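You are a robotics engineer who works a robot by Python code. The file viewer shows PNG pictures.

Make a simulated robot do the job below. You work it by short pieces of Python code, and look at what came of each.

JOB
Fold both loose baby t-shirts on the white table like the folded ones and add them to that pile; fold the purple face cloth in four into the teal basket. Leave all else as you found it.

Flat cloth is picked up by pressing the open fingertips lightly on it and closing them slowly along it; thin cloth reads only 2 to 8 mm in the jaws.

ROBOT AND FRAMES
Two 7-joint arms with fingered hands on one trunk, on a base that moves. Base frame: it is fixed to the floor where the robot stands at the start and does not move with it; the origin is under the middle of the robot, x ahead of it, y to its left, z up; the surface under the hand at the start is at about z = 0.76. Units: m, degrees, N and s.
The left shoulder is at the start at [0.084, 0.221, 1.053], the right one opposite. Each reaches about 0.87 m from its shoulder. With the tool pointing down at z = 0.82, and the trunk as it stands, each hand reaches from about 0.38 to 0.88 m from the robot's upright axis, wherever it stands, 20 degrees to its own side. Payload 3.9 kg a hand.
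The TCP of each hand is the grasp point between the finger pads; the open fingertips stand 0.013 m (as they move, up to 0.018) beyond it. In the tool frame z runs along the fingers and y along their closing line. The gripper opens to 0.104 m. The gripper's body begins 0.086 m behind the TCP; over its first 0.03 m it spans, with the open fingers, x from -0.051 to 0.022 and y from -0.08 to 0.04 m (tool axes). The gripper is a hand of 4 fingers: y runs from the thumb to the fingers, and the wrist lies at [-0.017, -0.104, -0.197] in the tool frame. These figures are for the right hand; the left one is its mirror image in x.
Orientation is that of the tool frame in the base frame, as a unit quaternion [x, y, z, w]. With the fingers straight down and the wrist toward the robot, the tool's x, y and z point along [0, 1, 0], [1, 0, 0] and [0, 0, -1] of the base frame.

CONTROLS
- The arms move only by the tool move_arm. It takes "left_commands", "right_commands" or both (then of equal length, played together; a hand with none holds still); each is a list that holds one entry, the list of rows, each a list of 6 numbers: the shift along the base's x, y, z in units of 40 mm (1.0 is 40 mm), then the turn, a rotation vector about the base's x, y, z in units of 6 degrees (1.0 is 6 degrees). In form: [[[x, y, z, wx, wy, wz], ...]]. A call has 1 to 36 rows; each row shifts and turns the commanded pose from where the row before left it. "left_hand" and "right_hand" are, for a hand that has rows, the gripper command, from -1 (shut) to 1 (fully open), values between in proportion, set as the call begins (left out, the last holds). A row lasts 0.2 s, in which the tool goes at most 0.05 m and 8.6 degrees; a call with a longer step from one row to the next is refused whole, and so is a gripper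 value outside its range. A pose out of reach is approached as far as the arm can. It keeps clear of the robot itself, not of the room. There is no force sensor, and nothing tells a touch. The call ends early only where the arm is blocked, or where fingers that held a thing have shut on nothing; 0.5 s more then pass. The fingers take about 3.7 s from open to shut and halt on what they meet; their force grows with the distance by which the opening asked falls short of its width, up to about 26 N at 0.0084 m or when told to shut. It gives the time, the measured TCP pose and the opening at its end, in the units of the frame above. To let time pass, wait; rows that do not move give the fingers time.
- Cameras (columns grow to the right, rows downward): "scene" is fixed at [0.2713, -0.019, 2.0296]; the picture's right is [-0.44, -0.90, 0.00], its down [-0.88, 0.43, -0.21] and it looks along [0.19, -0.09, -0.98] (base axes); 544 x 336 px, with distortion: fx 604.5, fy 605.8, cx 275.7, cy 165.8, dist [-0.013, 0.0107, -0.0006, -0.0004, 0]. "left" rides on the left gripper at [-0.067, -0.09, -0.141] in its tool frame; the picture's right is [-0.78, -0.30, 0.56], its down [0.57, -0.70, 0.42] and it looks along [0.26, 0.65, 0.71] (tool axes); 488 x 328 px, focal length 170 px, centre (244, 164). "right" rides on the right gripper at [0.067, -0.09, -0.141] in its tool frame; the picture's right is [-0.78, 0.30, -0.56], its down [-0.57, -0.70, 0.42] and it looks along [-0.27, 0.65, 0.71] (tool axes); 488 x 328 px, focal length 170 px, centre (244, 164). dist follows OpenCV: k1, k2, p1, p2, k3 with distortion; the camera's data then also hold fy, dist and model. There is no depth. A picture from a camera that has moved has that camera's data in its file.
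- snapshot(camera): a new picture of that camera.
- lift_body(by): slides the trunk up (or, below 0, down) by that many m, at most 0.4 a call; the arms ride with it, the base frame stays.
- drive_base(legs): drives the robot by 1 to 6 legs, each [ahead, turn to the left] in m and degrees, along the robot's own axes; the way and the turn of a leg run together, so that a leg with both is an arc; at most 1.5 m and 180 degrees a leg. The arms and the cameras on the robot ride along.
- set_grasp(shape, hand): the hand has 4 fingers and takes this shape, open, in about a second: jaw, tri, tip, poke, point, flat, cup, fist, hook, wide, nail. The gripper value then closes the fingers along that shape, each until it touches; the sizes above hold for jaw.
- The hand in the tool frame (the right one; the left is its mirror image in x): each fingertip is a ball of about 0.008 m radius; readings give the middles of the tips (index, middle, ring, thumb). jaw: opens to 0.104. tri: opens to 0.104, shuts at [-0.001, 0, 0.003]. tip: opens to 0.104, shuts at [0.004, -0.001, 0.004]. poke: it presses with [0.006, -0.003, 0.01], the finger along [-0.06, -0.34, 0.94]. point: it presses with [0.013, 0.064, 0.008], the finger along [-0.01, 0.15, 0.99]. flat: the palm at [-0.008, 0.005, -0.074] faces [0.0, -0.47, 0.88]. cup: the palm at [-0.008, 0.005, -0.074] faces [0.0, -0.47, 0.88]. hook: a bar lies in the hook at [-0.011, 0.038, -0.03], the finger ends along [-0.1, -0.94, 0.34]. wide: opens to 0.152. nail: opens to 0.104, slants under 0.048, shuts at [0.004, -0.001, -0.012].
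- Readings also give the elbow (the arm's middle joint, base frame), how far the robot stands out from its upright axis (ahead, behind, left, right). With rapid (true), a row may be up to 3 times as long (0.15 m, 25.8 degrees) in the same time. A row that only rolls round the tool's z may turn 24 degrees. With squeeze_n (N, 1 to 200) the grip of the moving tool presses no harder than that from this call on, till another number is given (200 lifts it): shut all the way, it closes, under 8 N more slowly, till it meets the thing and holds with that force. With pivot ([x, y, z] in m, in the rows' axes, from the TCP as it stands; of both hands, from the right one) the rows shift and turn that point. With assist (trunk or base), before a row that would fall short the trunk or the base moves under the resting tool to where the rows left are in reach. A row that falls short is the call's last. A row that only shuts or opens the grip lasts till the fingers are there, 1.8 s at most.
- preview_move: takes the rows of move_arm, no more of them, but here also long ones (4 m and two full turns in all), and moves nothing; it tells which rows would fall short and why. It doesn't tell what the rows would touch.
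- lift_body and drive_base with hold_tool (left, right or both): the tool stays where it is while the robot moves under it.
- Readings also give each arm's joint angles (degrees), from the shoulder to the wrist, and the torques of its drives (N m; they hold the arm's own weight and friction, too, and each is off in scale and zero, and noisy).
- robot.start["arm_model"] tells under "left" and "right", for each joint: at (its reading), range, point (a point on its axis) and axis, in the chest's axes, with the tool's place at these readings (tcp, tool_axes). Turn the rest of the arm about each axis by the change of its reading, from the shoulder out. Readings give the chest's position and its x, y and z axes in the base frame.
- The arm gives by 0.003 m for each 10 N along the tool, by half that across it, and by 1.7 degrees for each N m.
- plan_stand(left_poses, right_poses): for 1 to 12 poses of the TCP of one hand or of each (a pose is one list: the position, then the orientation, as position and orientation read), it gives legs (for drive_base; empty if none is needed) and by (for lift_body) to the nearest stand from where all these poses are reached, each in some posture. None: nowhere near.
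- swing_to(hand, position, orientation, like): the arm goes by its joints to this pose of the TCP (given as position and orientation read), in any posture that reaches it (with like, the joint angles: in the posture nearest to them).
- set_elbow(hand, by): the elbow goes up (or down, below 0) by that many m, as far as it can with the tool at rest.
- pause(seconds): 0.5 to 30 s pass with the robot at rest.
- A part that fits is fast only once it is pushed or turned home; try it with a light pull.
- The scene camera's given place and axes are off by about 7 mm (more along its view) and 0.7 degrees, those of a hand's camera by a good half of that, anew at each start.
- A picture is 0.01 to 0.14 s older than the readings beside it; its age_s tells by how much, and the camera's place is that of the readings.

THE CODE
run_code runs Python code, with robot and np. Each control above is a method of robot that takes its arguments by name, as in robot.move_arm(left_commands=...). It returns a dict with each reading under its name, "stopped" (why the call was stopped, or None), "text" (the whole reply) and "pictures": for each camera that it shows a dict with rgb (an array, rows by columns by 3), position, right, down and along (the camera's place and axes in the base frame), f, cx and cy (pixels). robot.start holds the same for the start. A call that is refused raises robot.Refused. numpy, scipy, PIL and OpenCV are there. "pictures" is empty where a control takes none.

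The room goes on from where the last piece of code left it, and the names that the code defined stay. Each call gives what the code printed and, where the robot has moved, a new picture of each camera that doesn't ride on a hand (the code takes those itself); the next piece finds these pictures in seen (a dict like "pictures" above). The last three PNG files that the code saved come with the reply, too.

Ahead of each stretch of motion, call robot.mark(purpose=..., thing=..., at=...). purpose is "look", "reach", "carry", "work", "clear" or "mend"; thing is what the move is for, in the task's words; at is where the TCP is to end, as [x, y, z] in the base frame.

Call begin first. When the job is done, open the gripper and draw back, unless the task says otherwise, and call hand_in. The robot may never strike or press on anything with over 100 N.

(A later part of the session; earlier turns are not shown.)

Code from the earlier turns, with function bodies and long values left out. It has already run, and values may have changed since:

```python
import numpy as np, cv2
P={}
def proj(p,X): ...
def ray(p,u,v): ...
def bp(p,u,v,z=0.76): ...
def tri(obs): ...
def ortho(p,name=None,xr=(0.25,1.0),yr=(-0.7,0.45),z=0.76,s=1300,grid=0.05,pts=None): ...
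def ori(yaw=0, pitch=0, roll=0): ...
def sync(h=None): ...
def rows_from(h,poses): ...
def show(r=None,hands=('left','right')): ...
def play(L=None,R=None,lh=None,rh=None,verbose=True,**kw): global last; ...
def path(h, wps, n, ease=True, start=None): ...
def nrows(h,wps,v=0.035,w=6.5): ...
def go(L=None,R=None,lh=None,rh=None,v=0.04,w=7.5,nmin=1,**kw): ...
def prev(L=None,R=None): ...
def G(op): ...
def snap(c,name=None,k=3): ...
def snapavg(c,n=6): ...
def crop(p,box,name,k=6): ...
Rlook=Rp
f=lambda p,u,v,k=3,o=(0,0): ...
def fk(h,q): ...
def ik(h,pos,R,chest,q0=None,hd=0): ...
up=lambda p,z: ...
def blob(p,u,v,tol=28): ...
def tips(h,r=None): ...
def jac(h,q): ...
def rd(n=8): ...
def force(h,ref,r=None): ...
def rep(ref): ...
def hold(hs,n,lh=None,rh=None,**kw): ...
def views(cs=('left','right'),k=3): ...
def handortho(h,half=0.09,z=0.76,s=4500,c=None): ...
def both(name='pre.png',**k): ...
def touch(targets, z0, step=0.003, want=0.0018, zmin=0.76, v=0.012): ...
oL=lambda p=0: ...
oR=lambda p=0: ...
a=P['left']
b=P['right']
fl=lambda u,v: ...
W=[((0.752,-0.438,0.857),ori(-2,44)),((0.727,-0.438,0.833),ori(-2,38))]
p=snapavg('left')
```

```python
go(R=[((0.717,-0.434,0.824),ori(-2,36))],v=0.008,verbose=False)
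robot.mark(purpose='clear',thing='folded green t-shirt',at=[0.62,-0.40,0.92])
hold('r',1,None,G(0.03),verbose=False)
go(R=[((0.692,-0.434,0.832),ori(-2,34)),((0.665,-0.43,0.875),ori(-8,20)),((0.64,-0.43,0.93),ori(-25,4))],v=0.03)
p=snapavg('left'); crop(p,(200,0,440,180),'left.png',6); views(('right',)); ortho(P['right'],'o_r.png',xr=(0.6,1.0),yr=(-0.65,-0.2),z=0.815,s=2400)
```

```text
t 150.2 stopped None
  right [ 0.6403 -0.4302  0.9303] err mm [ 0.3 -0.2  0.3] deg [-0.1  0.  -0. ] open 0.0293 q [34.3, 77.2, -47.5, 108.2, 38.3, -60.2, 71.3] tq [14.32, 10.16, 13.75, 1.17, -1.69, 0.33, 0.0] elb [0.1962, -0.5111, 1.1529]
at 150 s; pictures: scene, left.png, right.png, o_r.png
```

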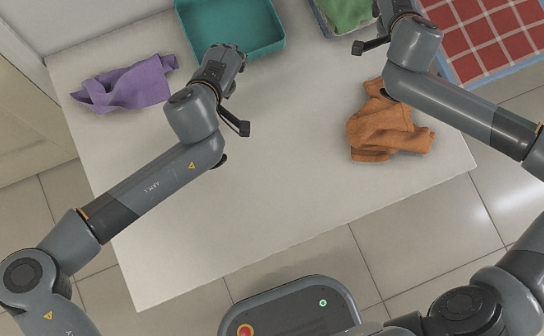

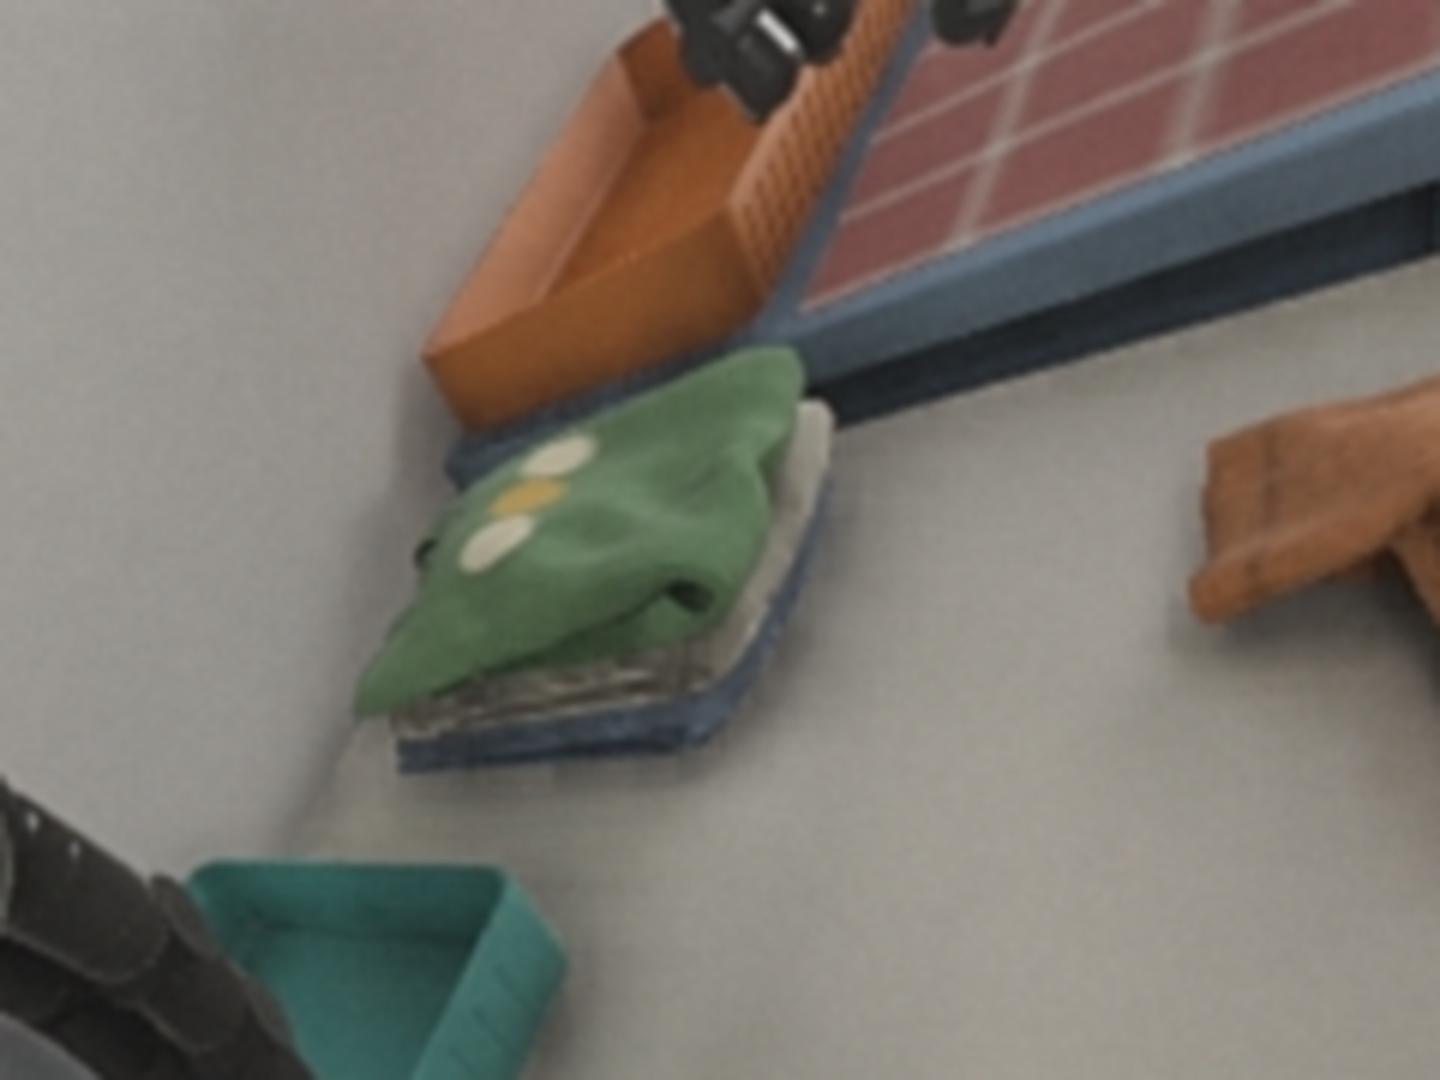

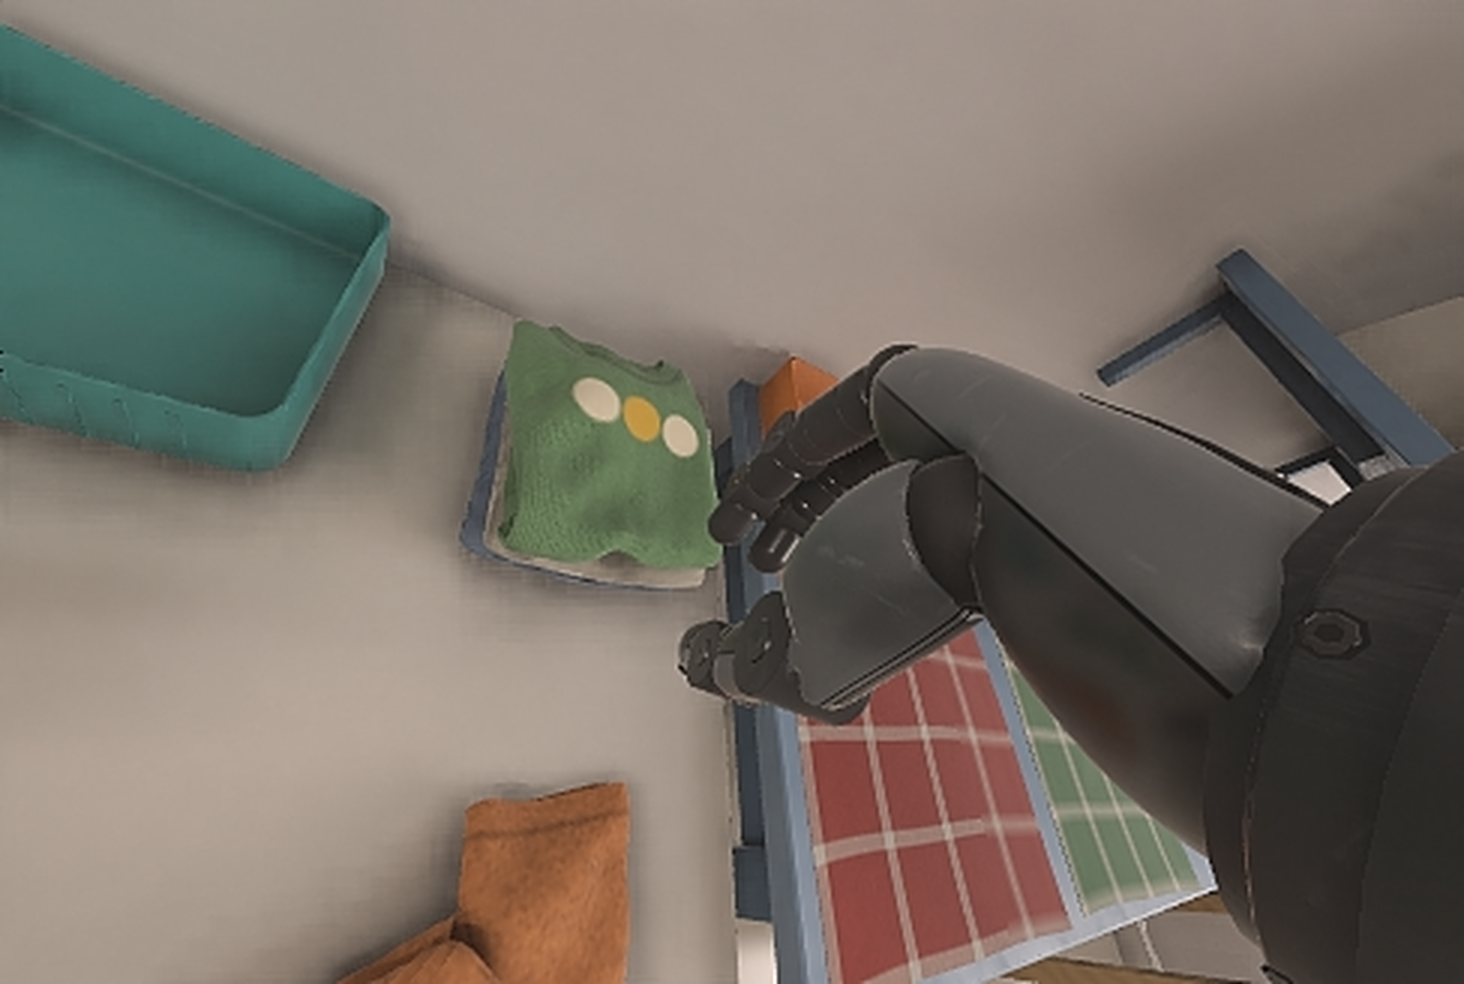

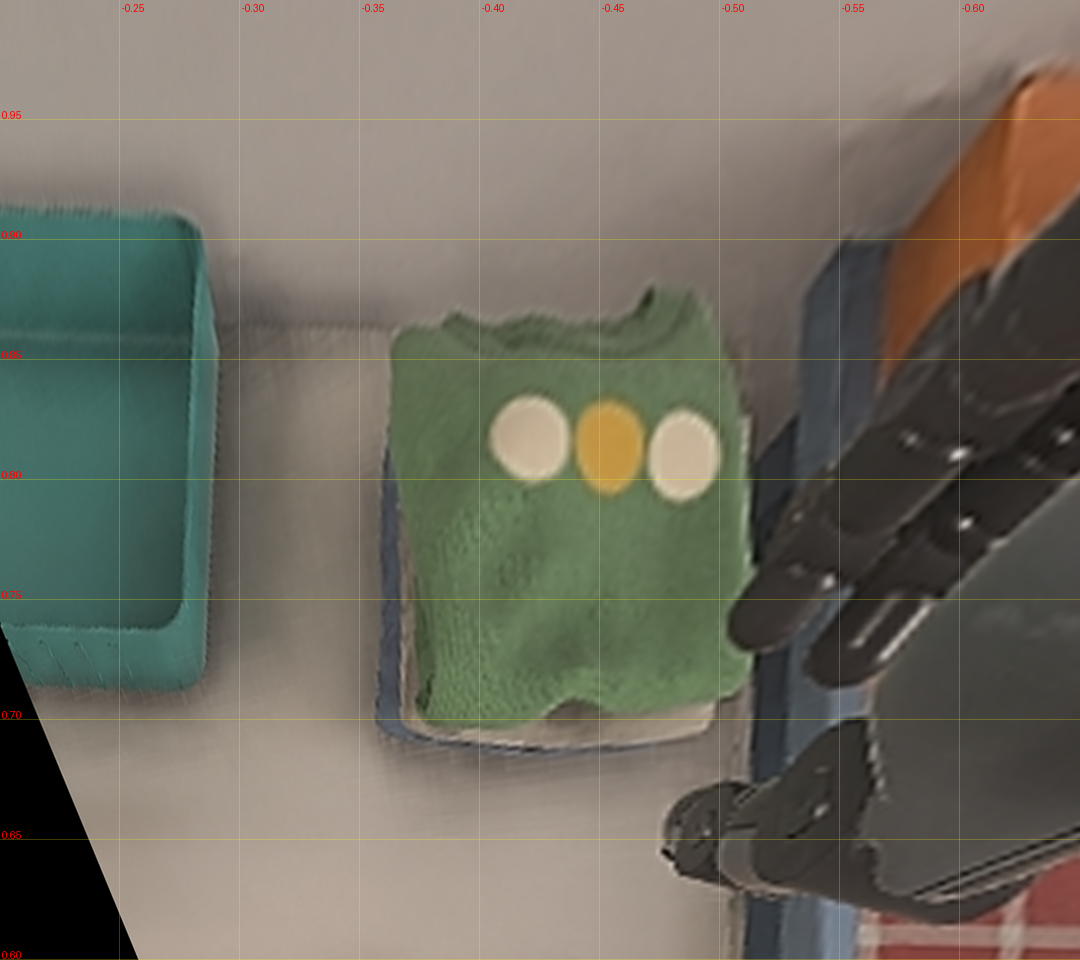

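```python
a=P['left']; b=P['right']
for (u,v),(U,V) in [((528,497),(641,418)),((495,543),(597,400)),((558,457),(680,436)),((360,712),(517,323)),((700,625),(503,540))]: print(tri([fl(u,v),f(b,U,V)]))
crop(a,(330,20,488,150),'left.png',8)
s=snapavg('scene',8); ortho(s,'o_s.png',xr=(0.36,0.64),yr=(-0.53,-0.25),s=3800,z=0.785)
```

```text
(array([ 0.8078197 , -0.44715616,  0.82782728]), [array([1.8, 0.3]), array([ 0.2, -2.3])])
(array([ 0.80668241, -0.41453019,  0.83186044]), [array([2. , 0.3]), array([ 0.2, -2.6])])
(array([ 0.81029166, -0.4812646 ,  0.82144523]), [array([1.9, 0.2]), array([ 0.2, -2.3])])
(array([ 0.8795059 , -0.36615677,  0.79977506]), [array([1.2, 0.3]), array([ 0.1, -1.7])])
(array([ 0.71727555, -0.37752079,  0.80240636]), [array([ 4.1, -0.1]), array([-0. , -4.9])])
at 150 s; pictures: left.png, o_s.png
```

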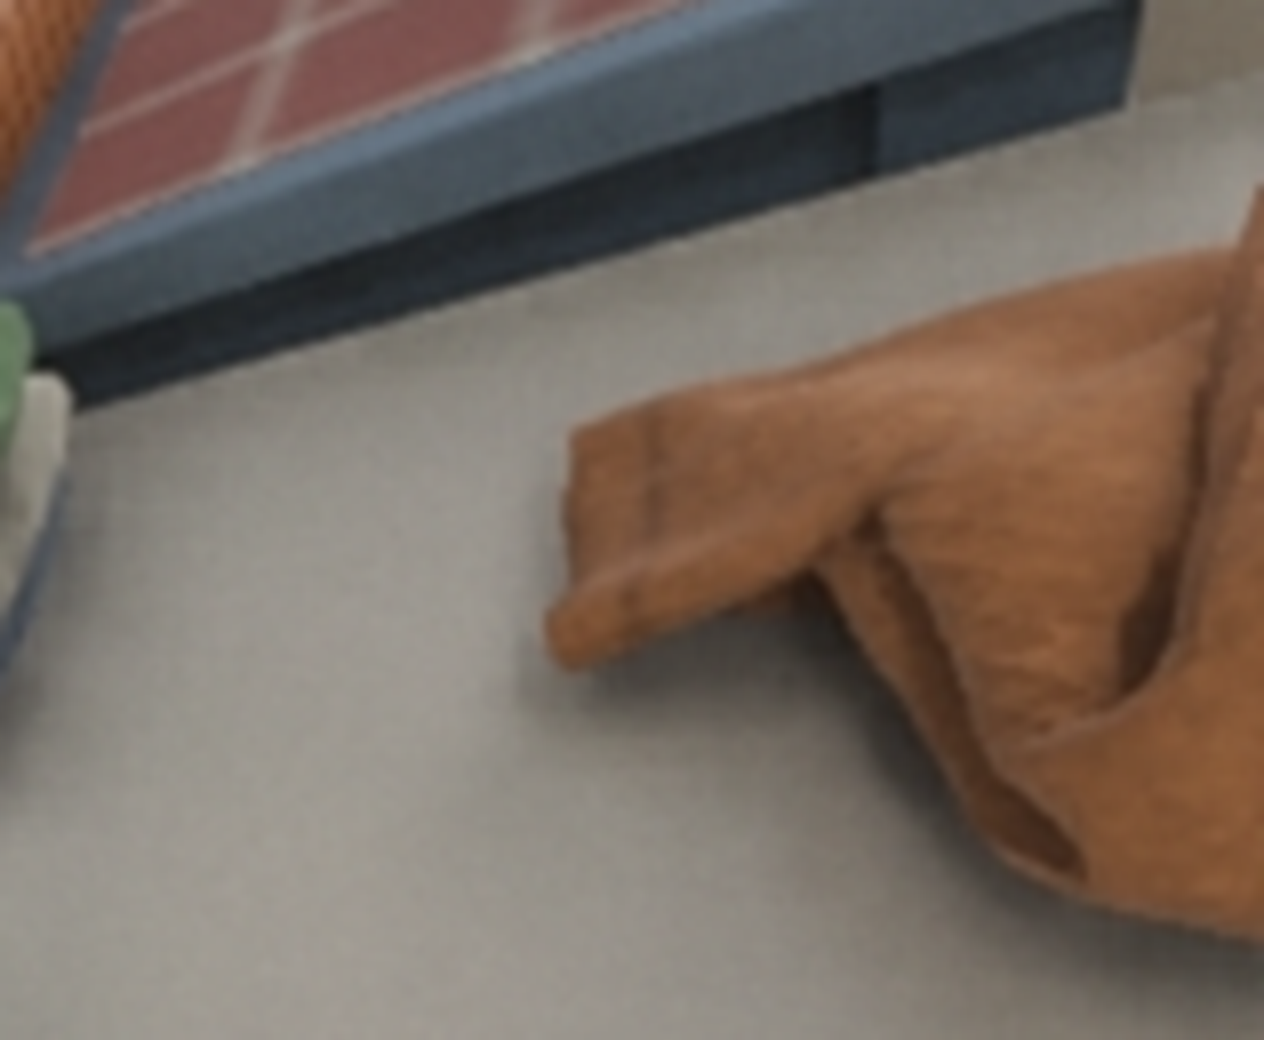

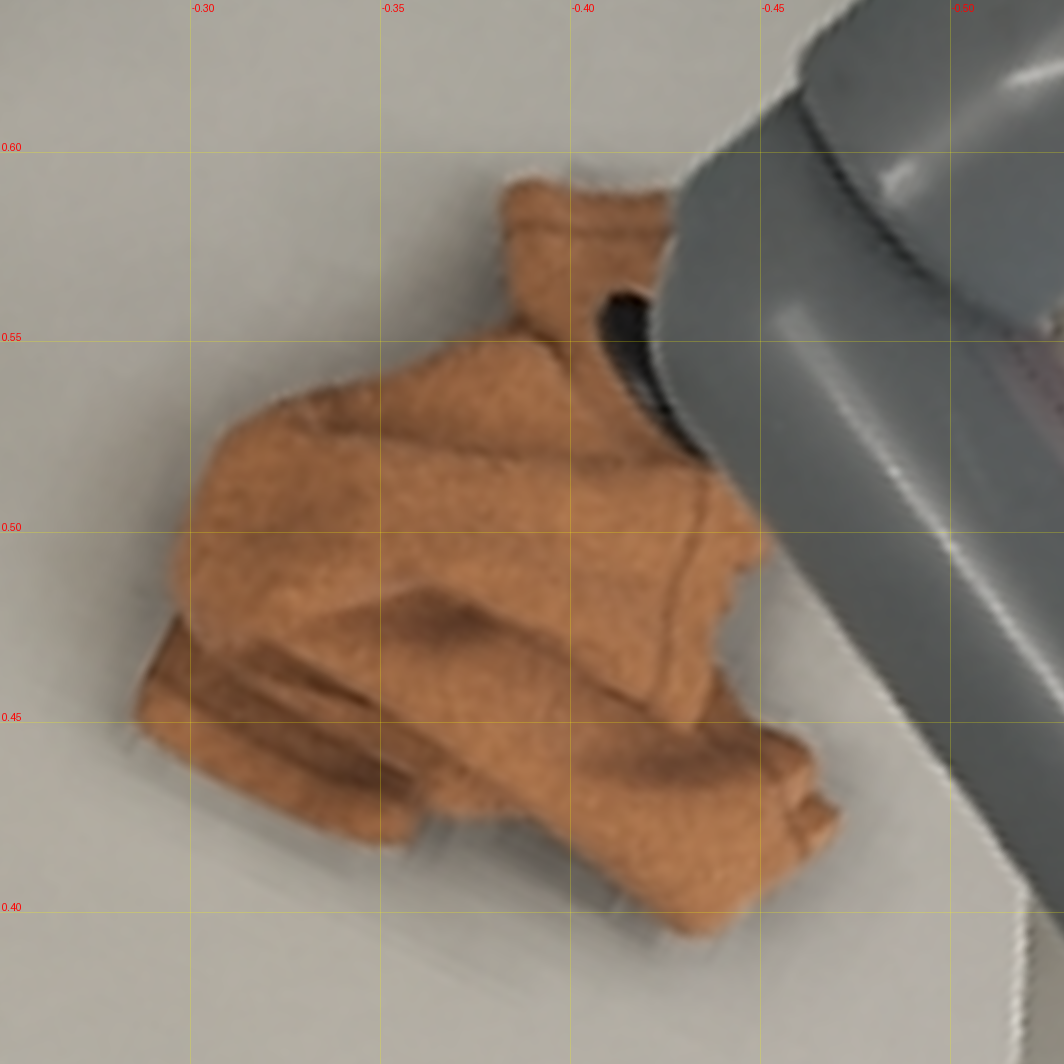

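```python
robot.mark(purpose='reach',thing='orange t-shirt (hem corner)',at=[0.50,-0.44,0.80])
Rw=[((0.58,-0.45,0.91),ori(20,0)),((0.53,-0.455,0.875),ori(62,0))]
Lw=[((0.60,-0.14,0.90),ori(-62,5))]
a,b=path('left',Lw,16),path('right',Rw,16); r=prev(a,b)
if 'every row is in reach' in r['text']:
    play(a,b,None,G(0.034)); views(); s=snapavg('scene',8); ortho(s,'o_s.png',xr=(0.36,0.64),yr=(-0.53,-0.25),s=3800,z=0.785)
```

```text
every row is in reach
left fingertips at the last pose, as now bent (base frame): [[0.602, -0.162, 0.898], [0.619, -0.153, 0.898], [0.637, -0.143, 0.902], [0.591, -0.122, 0.896]]
right fingertips at the last pose, as now bent (base frame): [[0.532, -0.431, 0.871], [0.55, -0.44, 0.872], [0.568, -0.449, 0.876], [0.519, -0.476, 0.872]]
t 153.9 stopped None
  left [ 0.5999 -0.1398  0.9004] err mm [-0.1  0.2  0.4] deg [-0.2 -0.4 -0.3] open 0.0247 q [72.6, 42.6, -85.9, 104.0, 53.7, -35.6, 35.1] tq [16.56, 3.93, 8.46, -0.14, -0.87, 0.69, -0.1] elb [0.4301, 0.2938, 1.1651]
  right [ 0.5298 -0.4551  0.8759] err mm [-0.2 -0.1  0.9] deg [ 0.1 -0.1  0.1] open 0.0326 q [27.3, 85.3, -38.8, 92.8, 121.6, -58.5, -67.4] tq [11.96, 13.14, 13.71, 0.58, 0.07, 0.27, 0.01] elb [0.162, -0.522, 1.1821]
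at 154 s; pictures: scene, left.png, right.png, o_s.png
```

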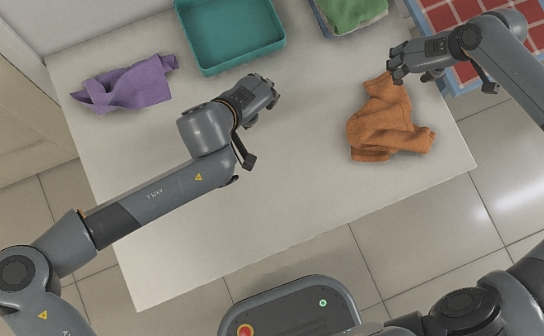

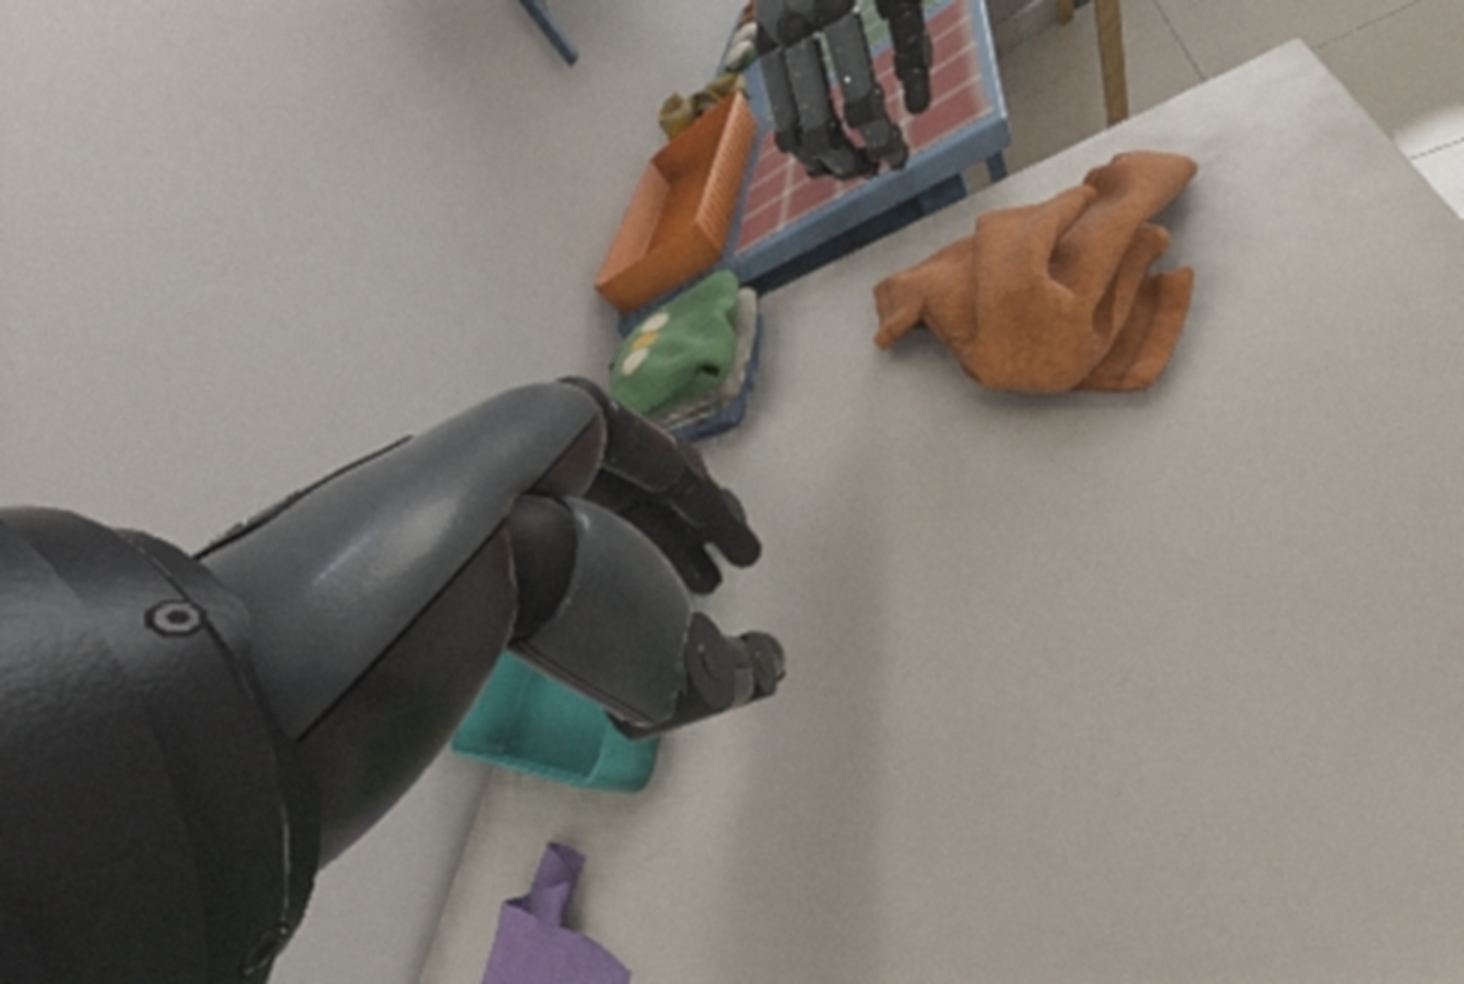

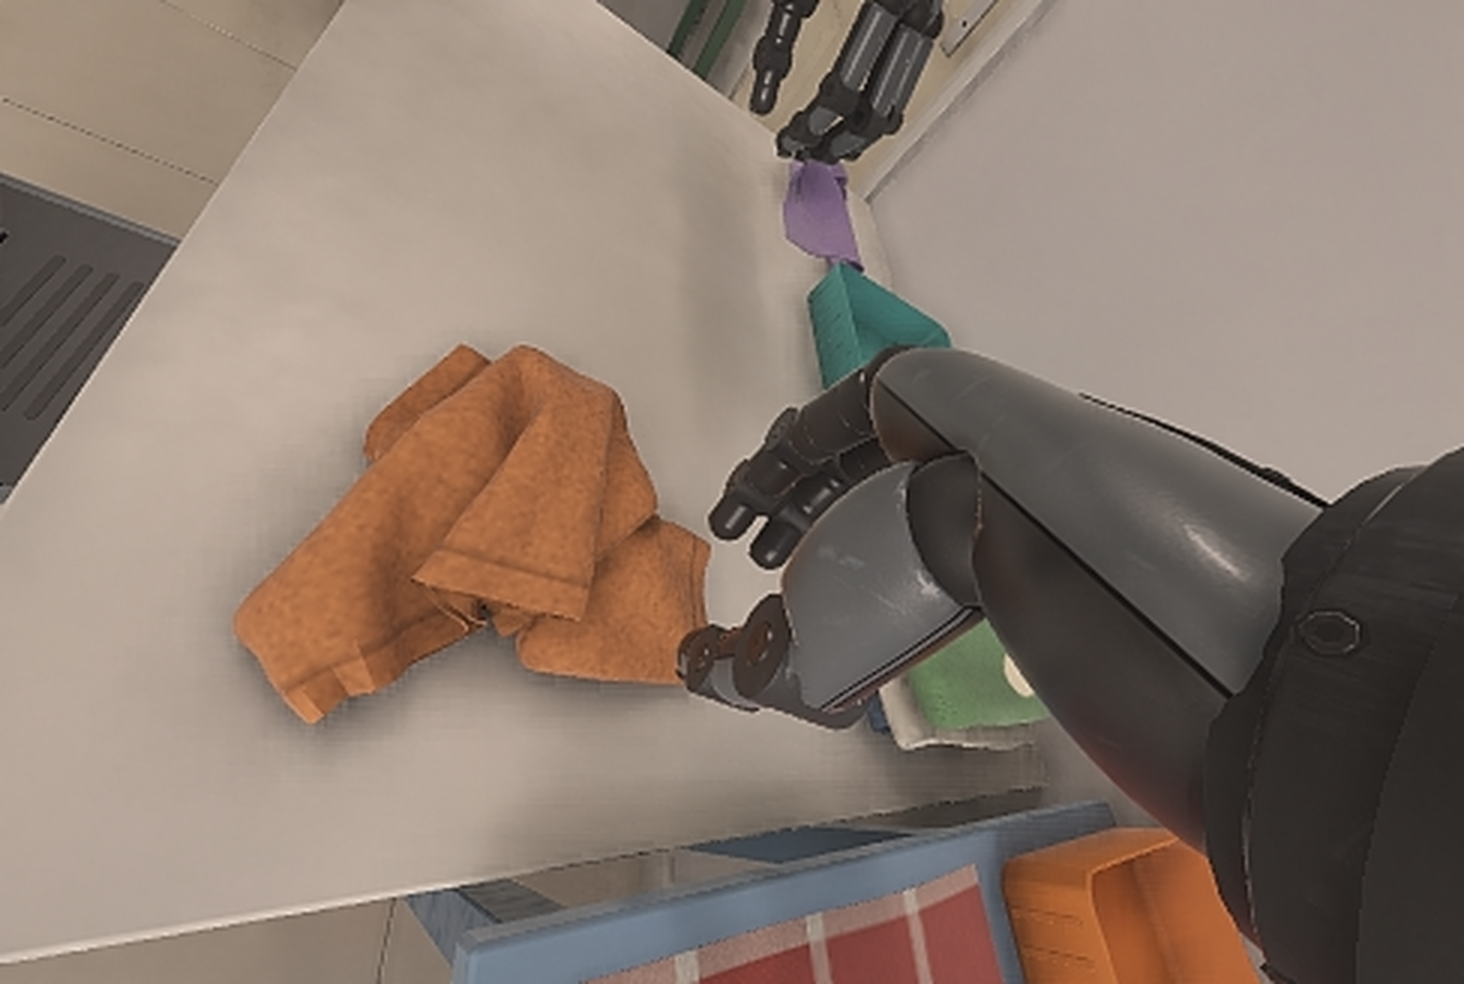

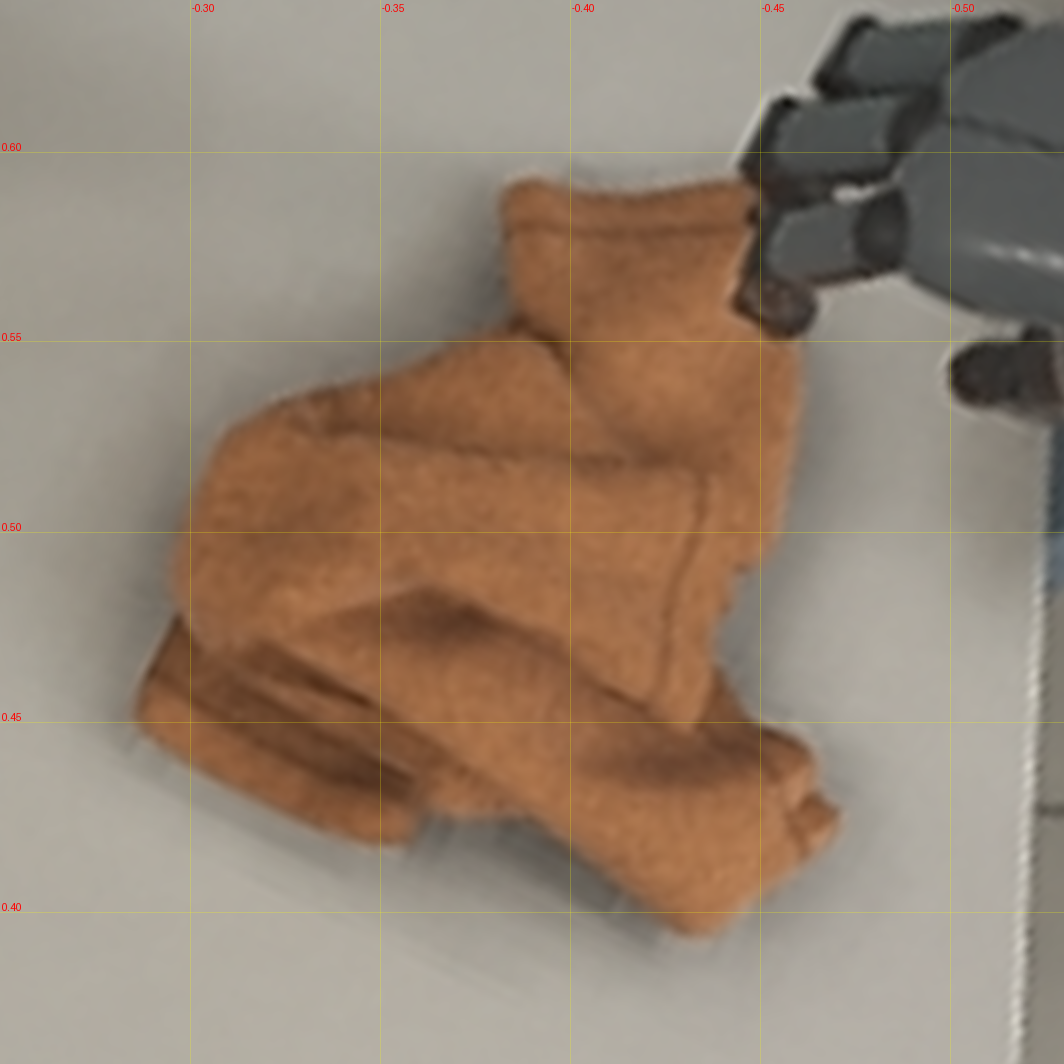

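```python
b=snapavg('right',8); a=snapavg('left',8); crop(b,(65,105,250,255),'z1.png',8); crop(a,(280,35,410,140),'z2.png',10)
def so(u,v,xr=(0.36,0.64),yr=(-0.53,-0.25),sc=3800,z=0.785):
    uv=proj(s,[xr[1]-v/sc,yr[1]-u/sc,z]); return (s,uv[0],uv[1])
print('top far corner',tri([f(b,581,619),so(745,470)]))
print('top near',tri([f(b,412,578),so(695,725)]))
print('near tip',tri([f(b,313,723),so(838,822)]))
print('near-left bulge',tri([f(b,233,622),so(700,936)]))
print('dome',tri([f(b,612,392),so(300,425)]))
print('near-left corner',tri([f(b,465,346),so(137,715)]))
print('cuff left',tri([f(b,710,543),so(510,182)]))
```

```text
top far corner (array([ 0.51102234, -0.4435719 ,  0.78798127]), [array([3.5, 0.7]), array([0.4, 2.2])])
top near (array([ 0.4426846 , -0.43063793,  0.79383981]), [array([ 5.3, -0.4]), array([1.5, 2. ])])
near tip (array([ 0.42127696, -0.47777827,  0.76950619]), [array([ 5.5, -1.8]), array([1.6, 1.4])])
near-left bulge (array([ 0.39118028, -0.44226162,  0.76720626]), [array([ 6. , -1.6]), array([1.8, 1.3])])
dome (array([ 0.5186912 , -0.32272168,  0.80536052]), [array([3.2, 0.9]), array([0.7, 2.4])])
near-left corner (array([ 0.44847202, -0.28979446,  0.769194  ]), [array([3.8, 0.6]), array([1.4, 2.3])])
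cuff left (array([ 0.59423478, -0.38764311,  0.76992318]), [array([1. , 0.4]), array([-0. ,  0.9])])
at 154 s; pictures: z1.png, z2.png
```

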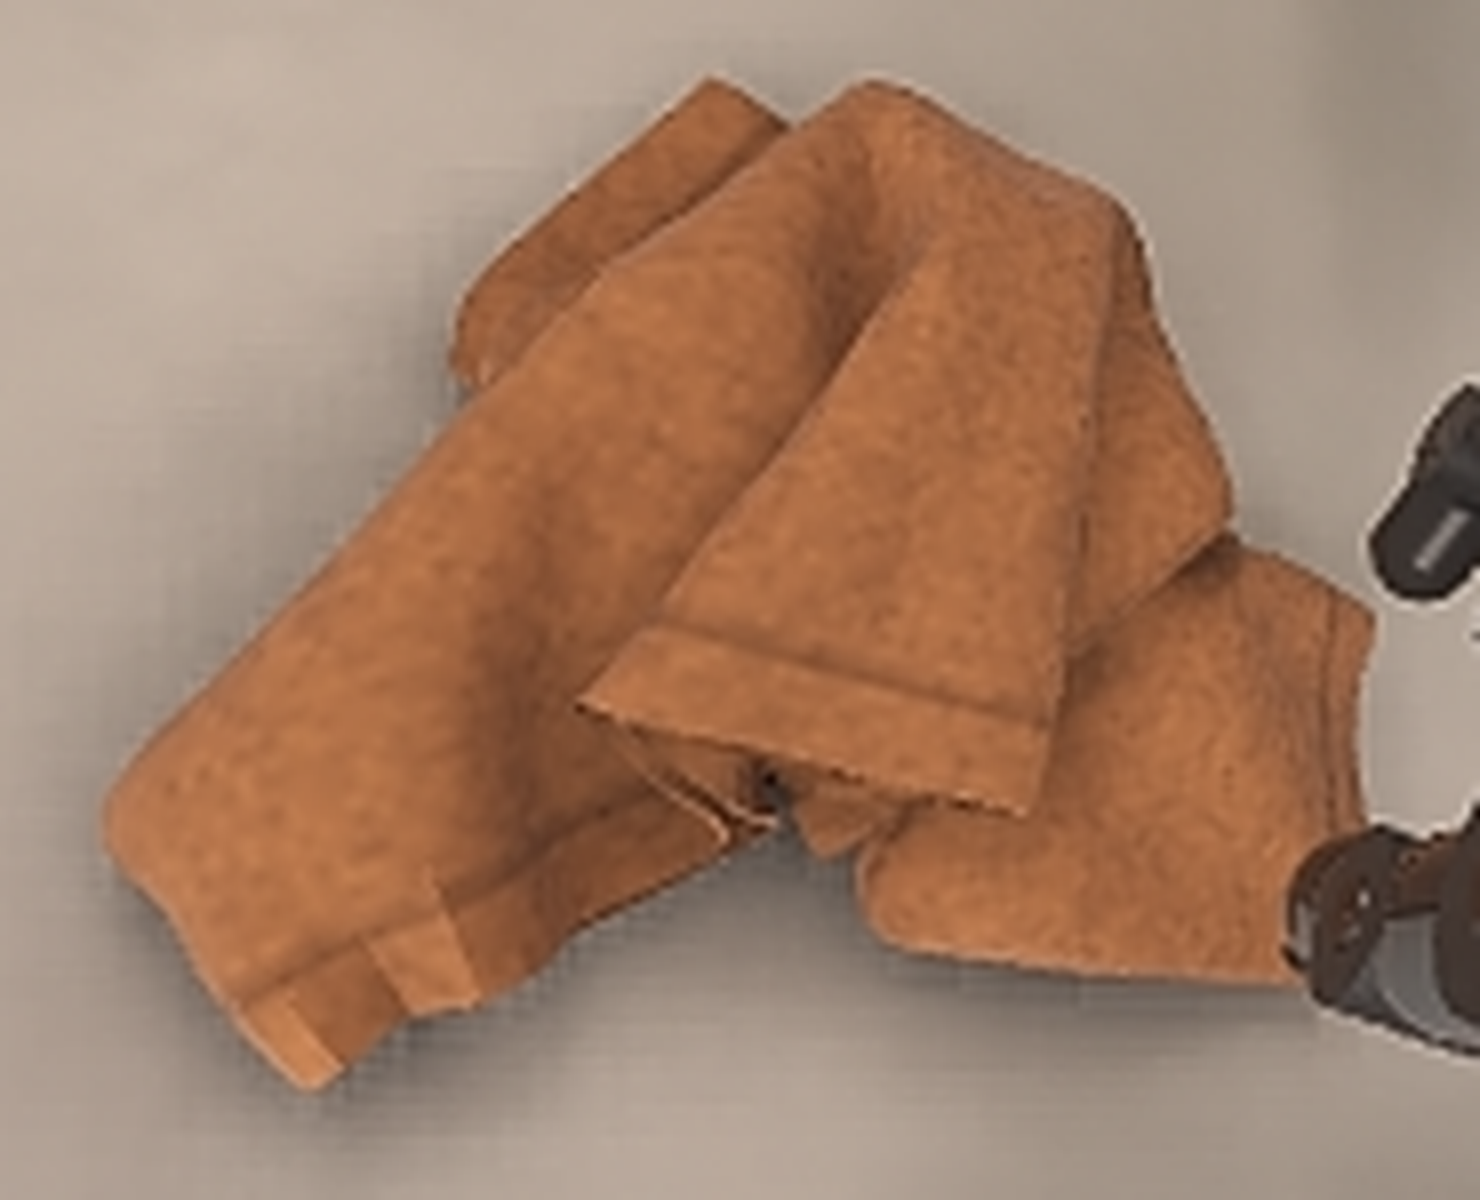

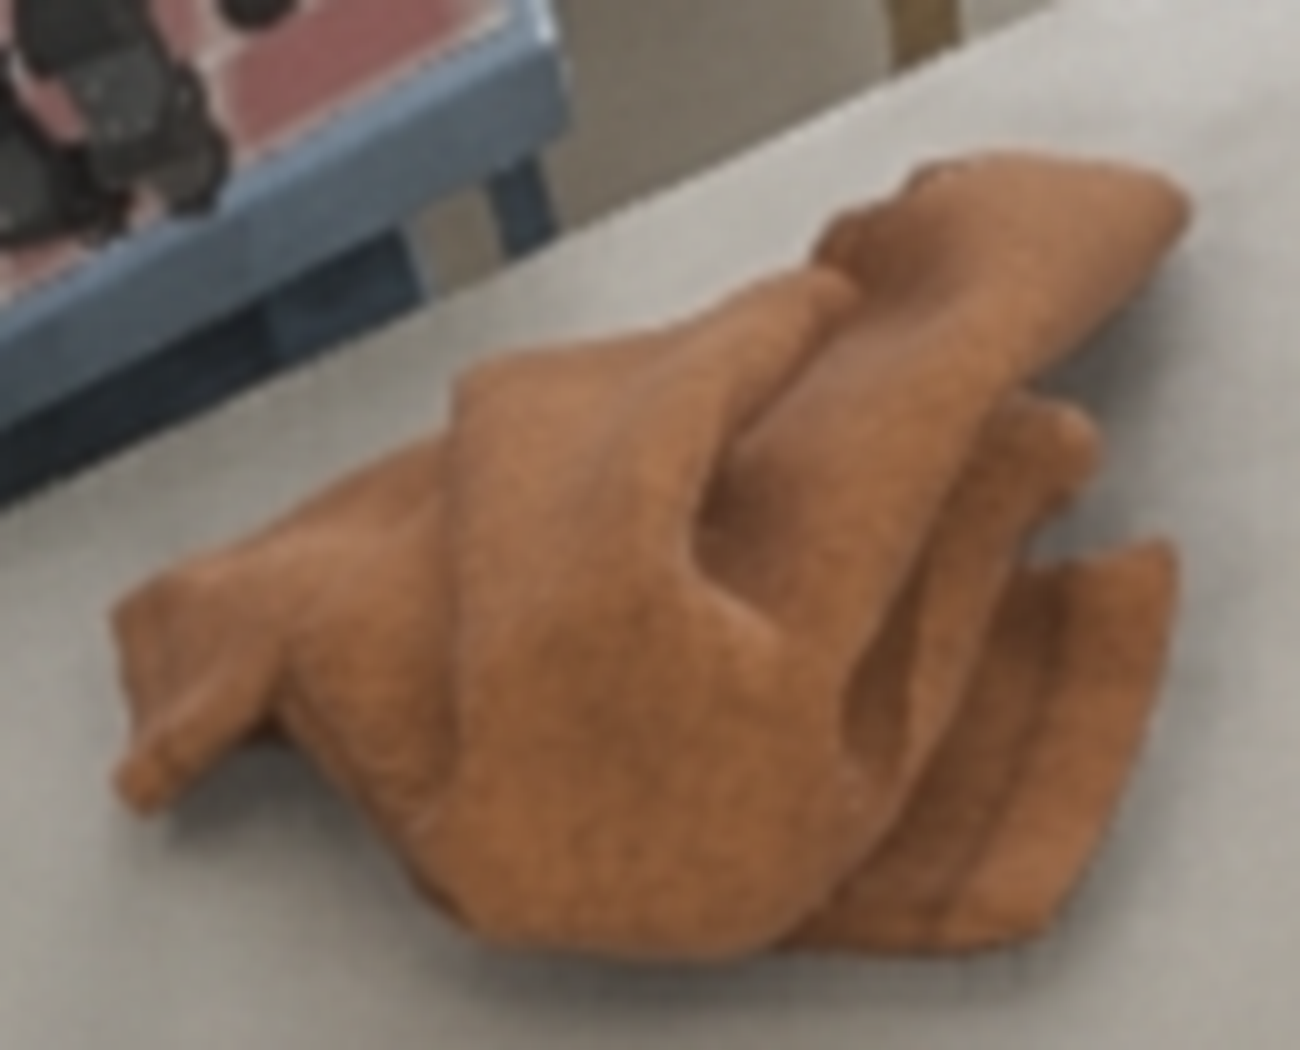

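```python
gR=np.array([0.498,-0.430,0])
Rw=[((0.502,-0.437,0.83),ori(73,10)),(up(gR,0.792),ori(75,12))]
r=prev(R=path('right',Rw,8))
if 'every row is in reach' in r['text']:
    go(R=Rw,v=0.02); views()
```

```text
every row is in reach
right fingertips at the last pose, as now bent (base frame): [[0.495, -0.404, 0.794], [0.515, -0.408, 0.794], [0.535, -0.415, 0.798], [0.491, -0.454, 0.784]]
t 155.5 stopped None
  right [ 0.4977 -0.4297  0.7923] err mm [-0.3  0.3  0.3] deg [-0.1 -0.3 -0.1] open 0.0326 q [21.2, 73.9, -37.2, 80.3, 130.7, -66.3, -94.1] tq [11.8, 12.79, 11.71, 1.72, 0.41, 0.02, 0.05] elb [0.168, -0.5099, 1.121]
at 156 s; pictures: scene, left.png, right.png
```

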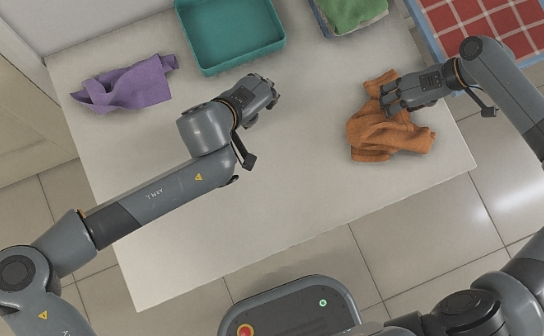

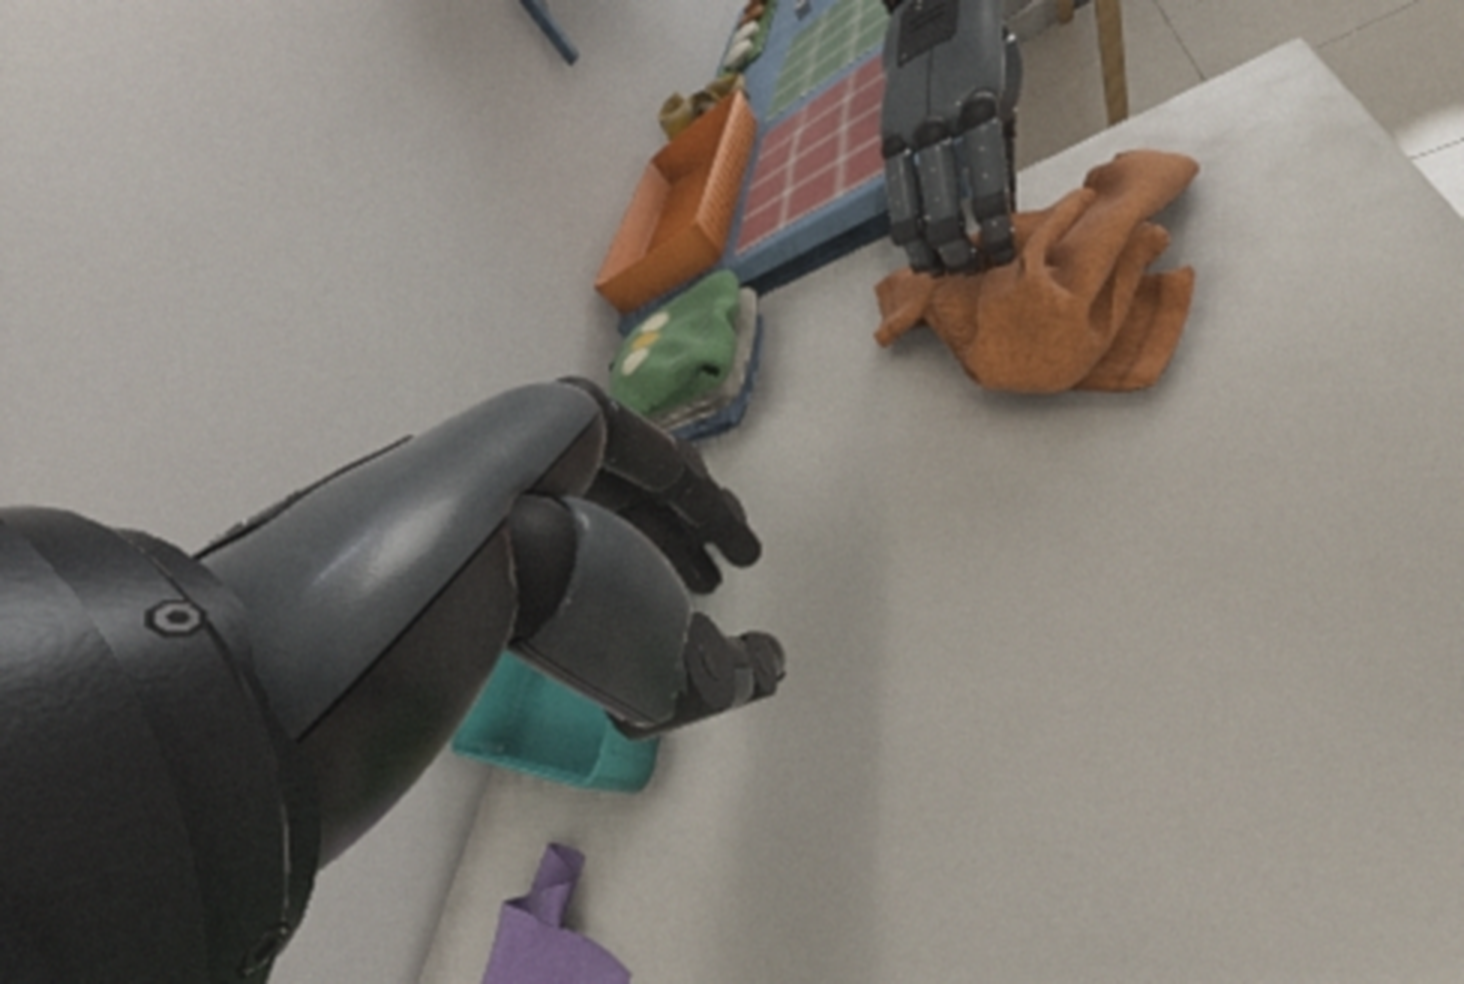

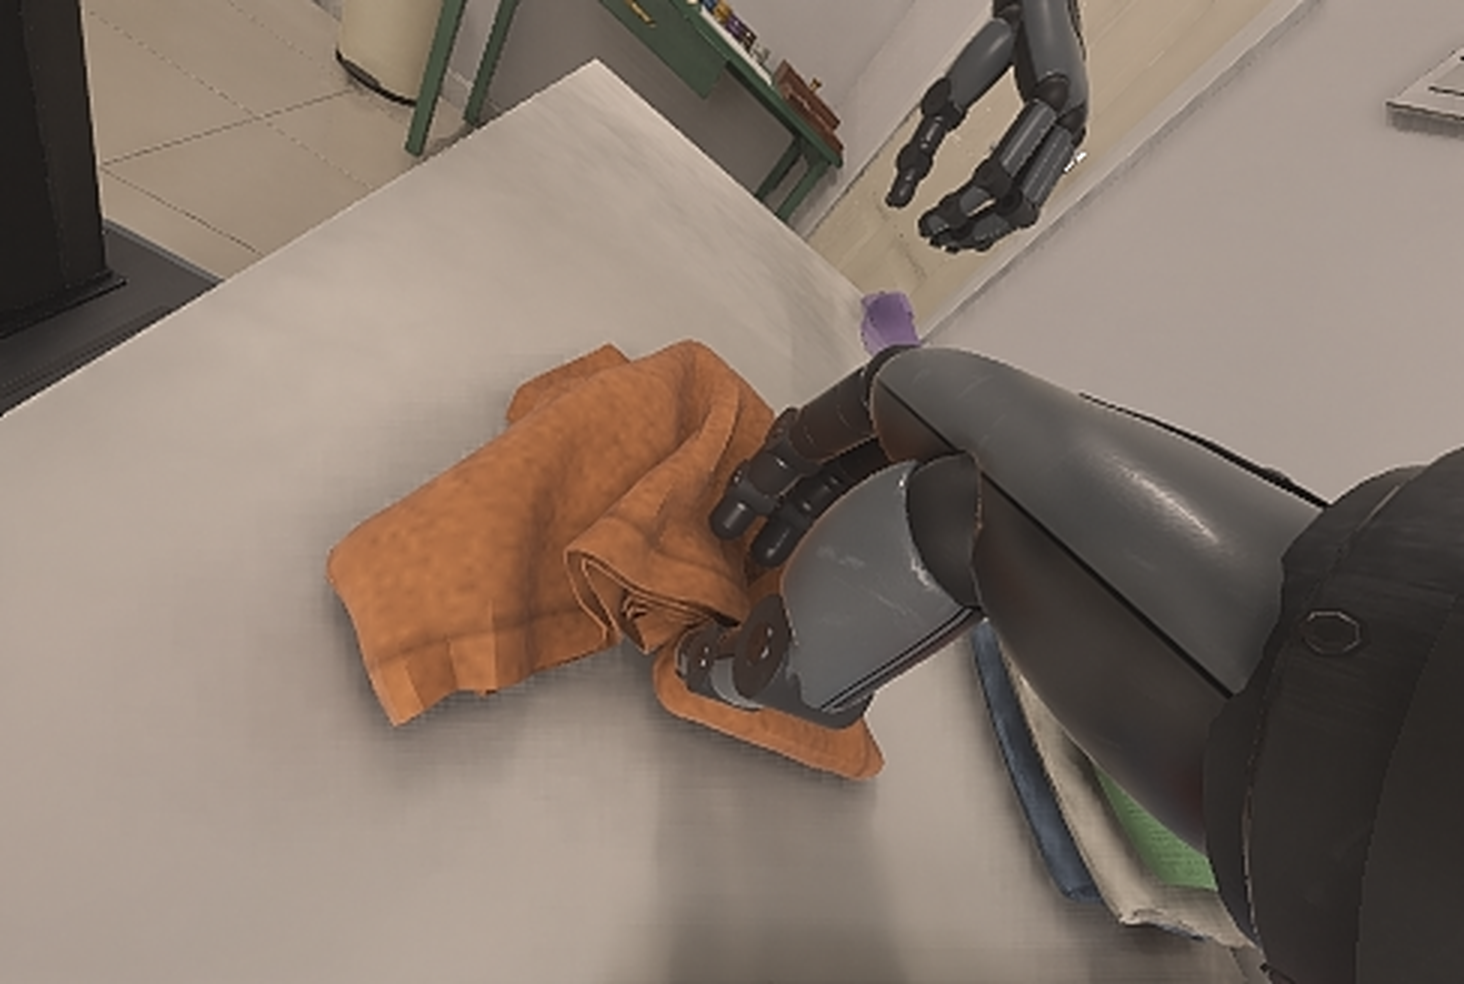

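```python
play(None,path('right',[(up(gR,0.797),ori(75,12))],6,ease=False),None,-1,verbose=False)
hold('r',1,None,-1,verbose=False)
robot.mark(purpose='work',thing='orange t-shirt (open it out)',at=[0.62,-0.05,0.80])
go(L=[((0.56,0.02,0.90),ori(-62,5))],R=[((0.505,-0.42,0.84),ori(75,12)),((0.515,-0.39,0.875),ori(75,14))],v=0.03)
views()
```

```text
t 161.0 stopped None
  left [0.5597 0.0209 0.9002] err mm [-0.3  0.9  0.2] deg [-0.1 -0.2 -0.2] open 0.0247 q [68.4, 73.4, -90.1, 126.2, 55.8, -26.4, 27.1] tq [13.27, 5.02, 7.55, -0.15, -0.76, 0.61, -0.11] elb [0.351, 0.4202, 1.2109]
  right [ 0.5151 -0.3898  0.8752] err mm [0.1 0.2 0.2] deg [-0.3 -0.3  0.1] open 0.0 q [23.6, 81.4, -34.4, 92.3, 134.6, -64.4, -84.3] tq [11.79, 11.85, 13.44, 0.66, 0.58, 0.03, -0.02] elb [0.1619, -0.5199, 1.1601]
at 162 s; pictures: scene, left.png, right.png
```

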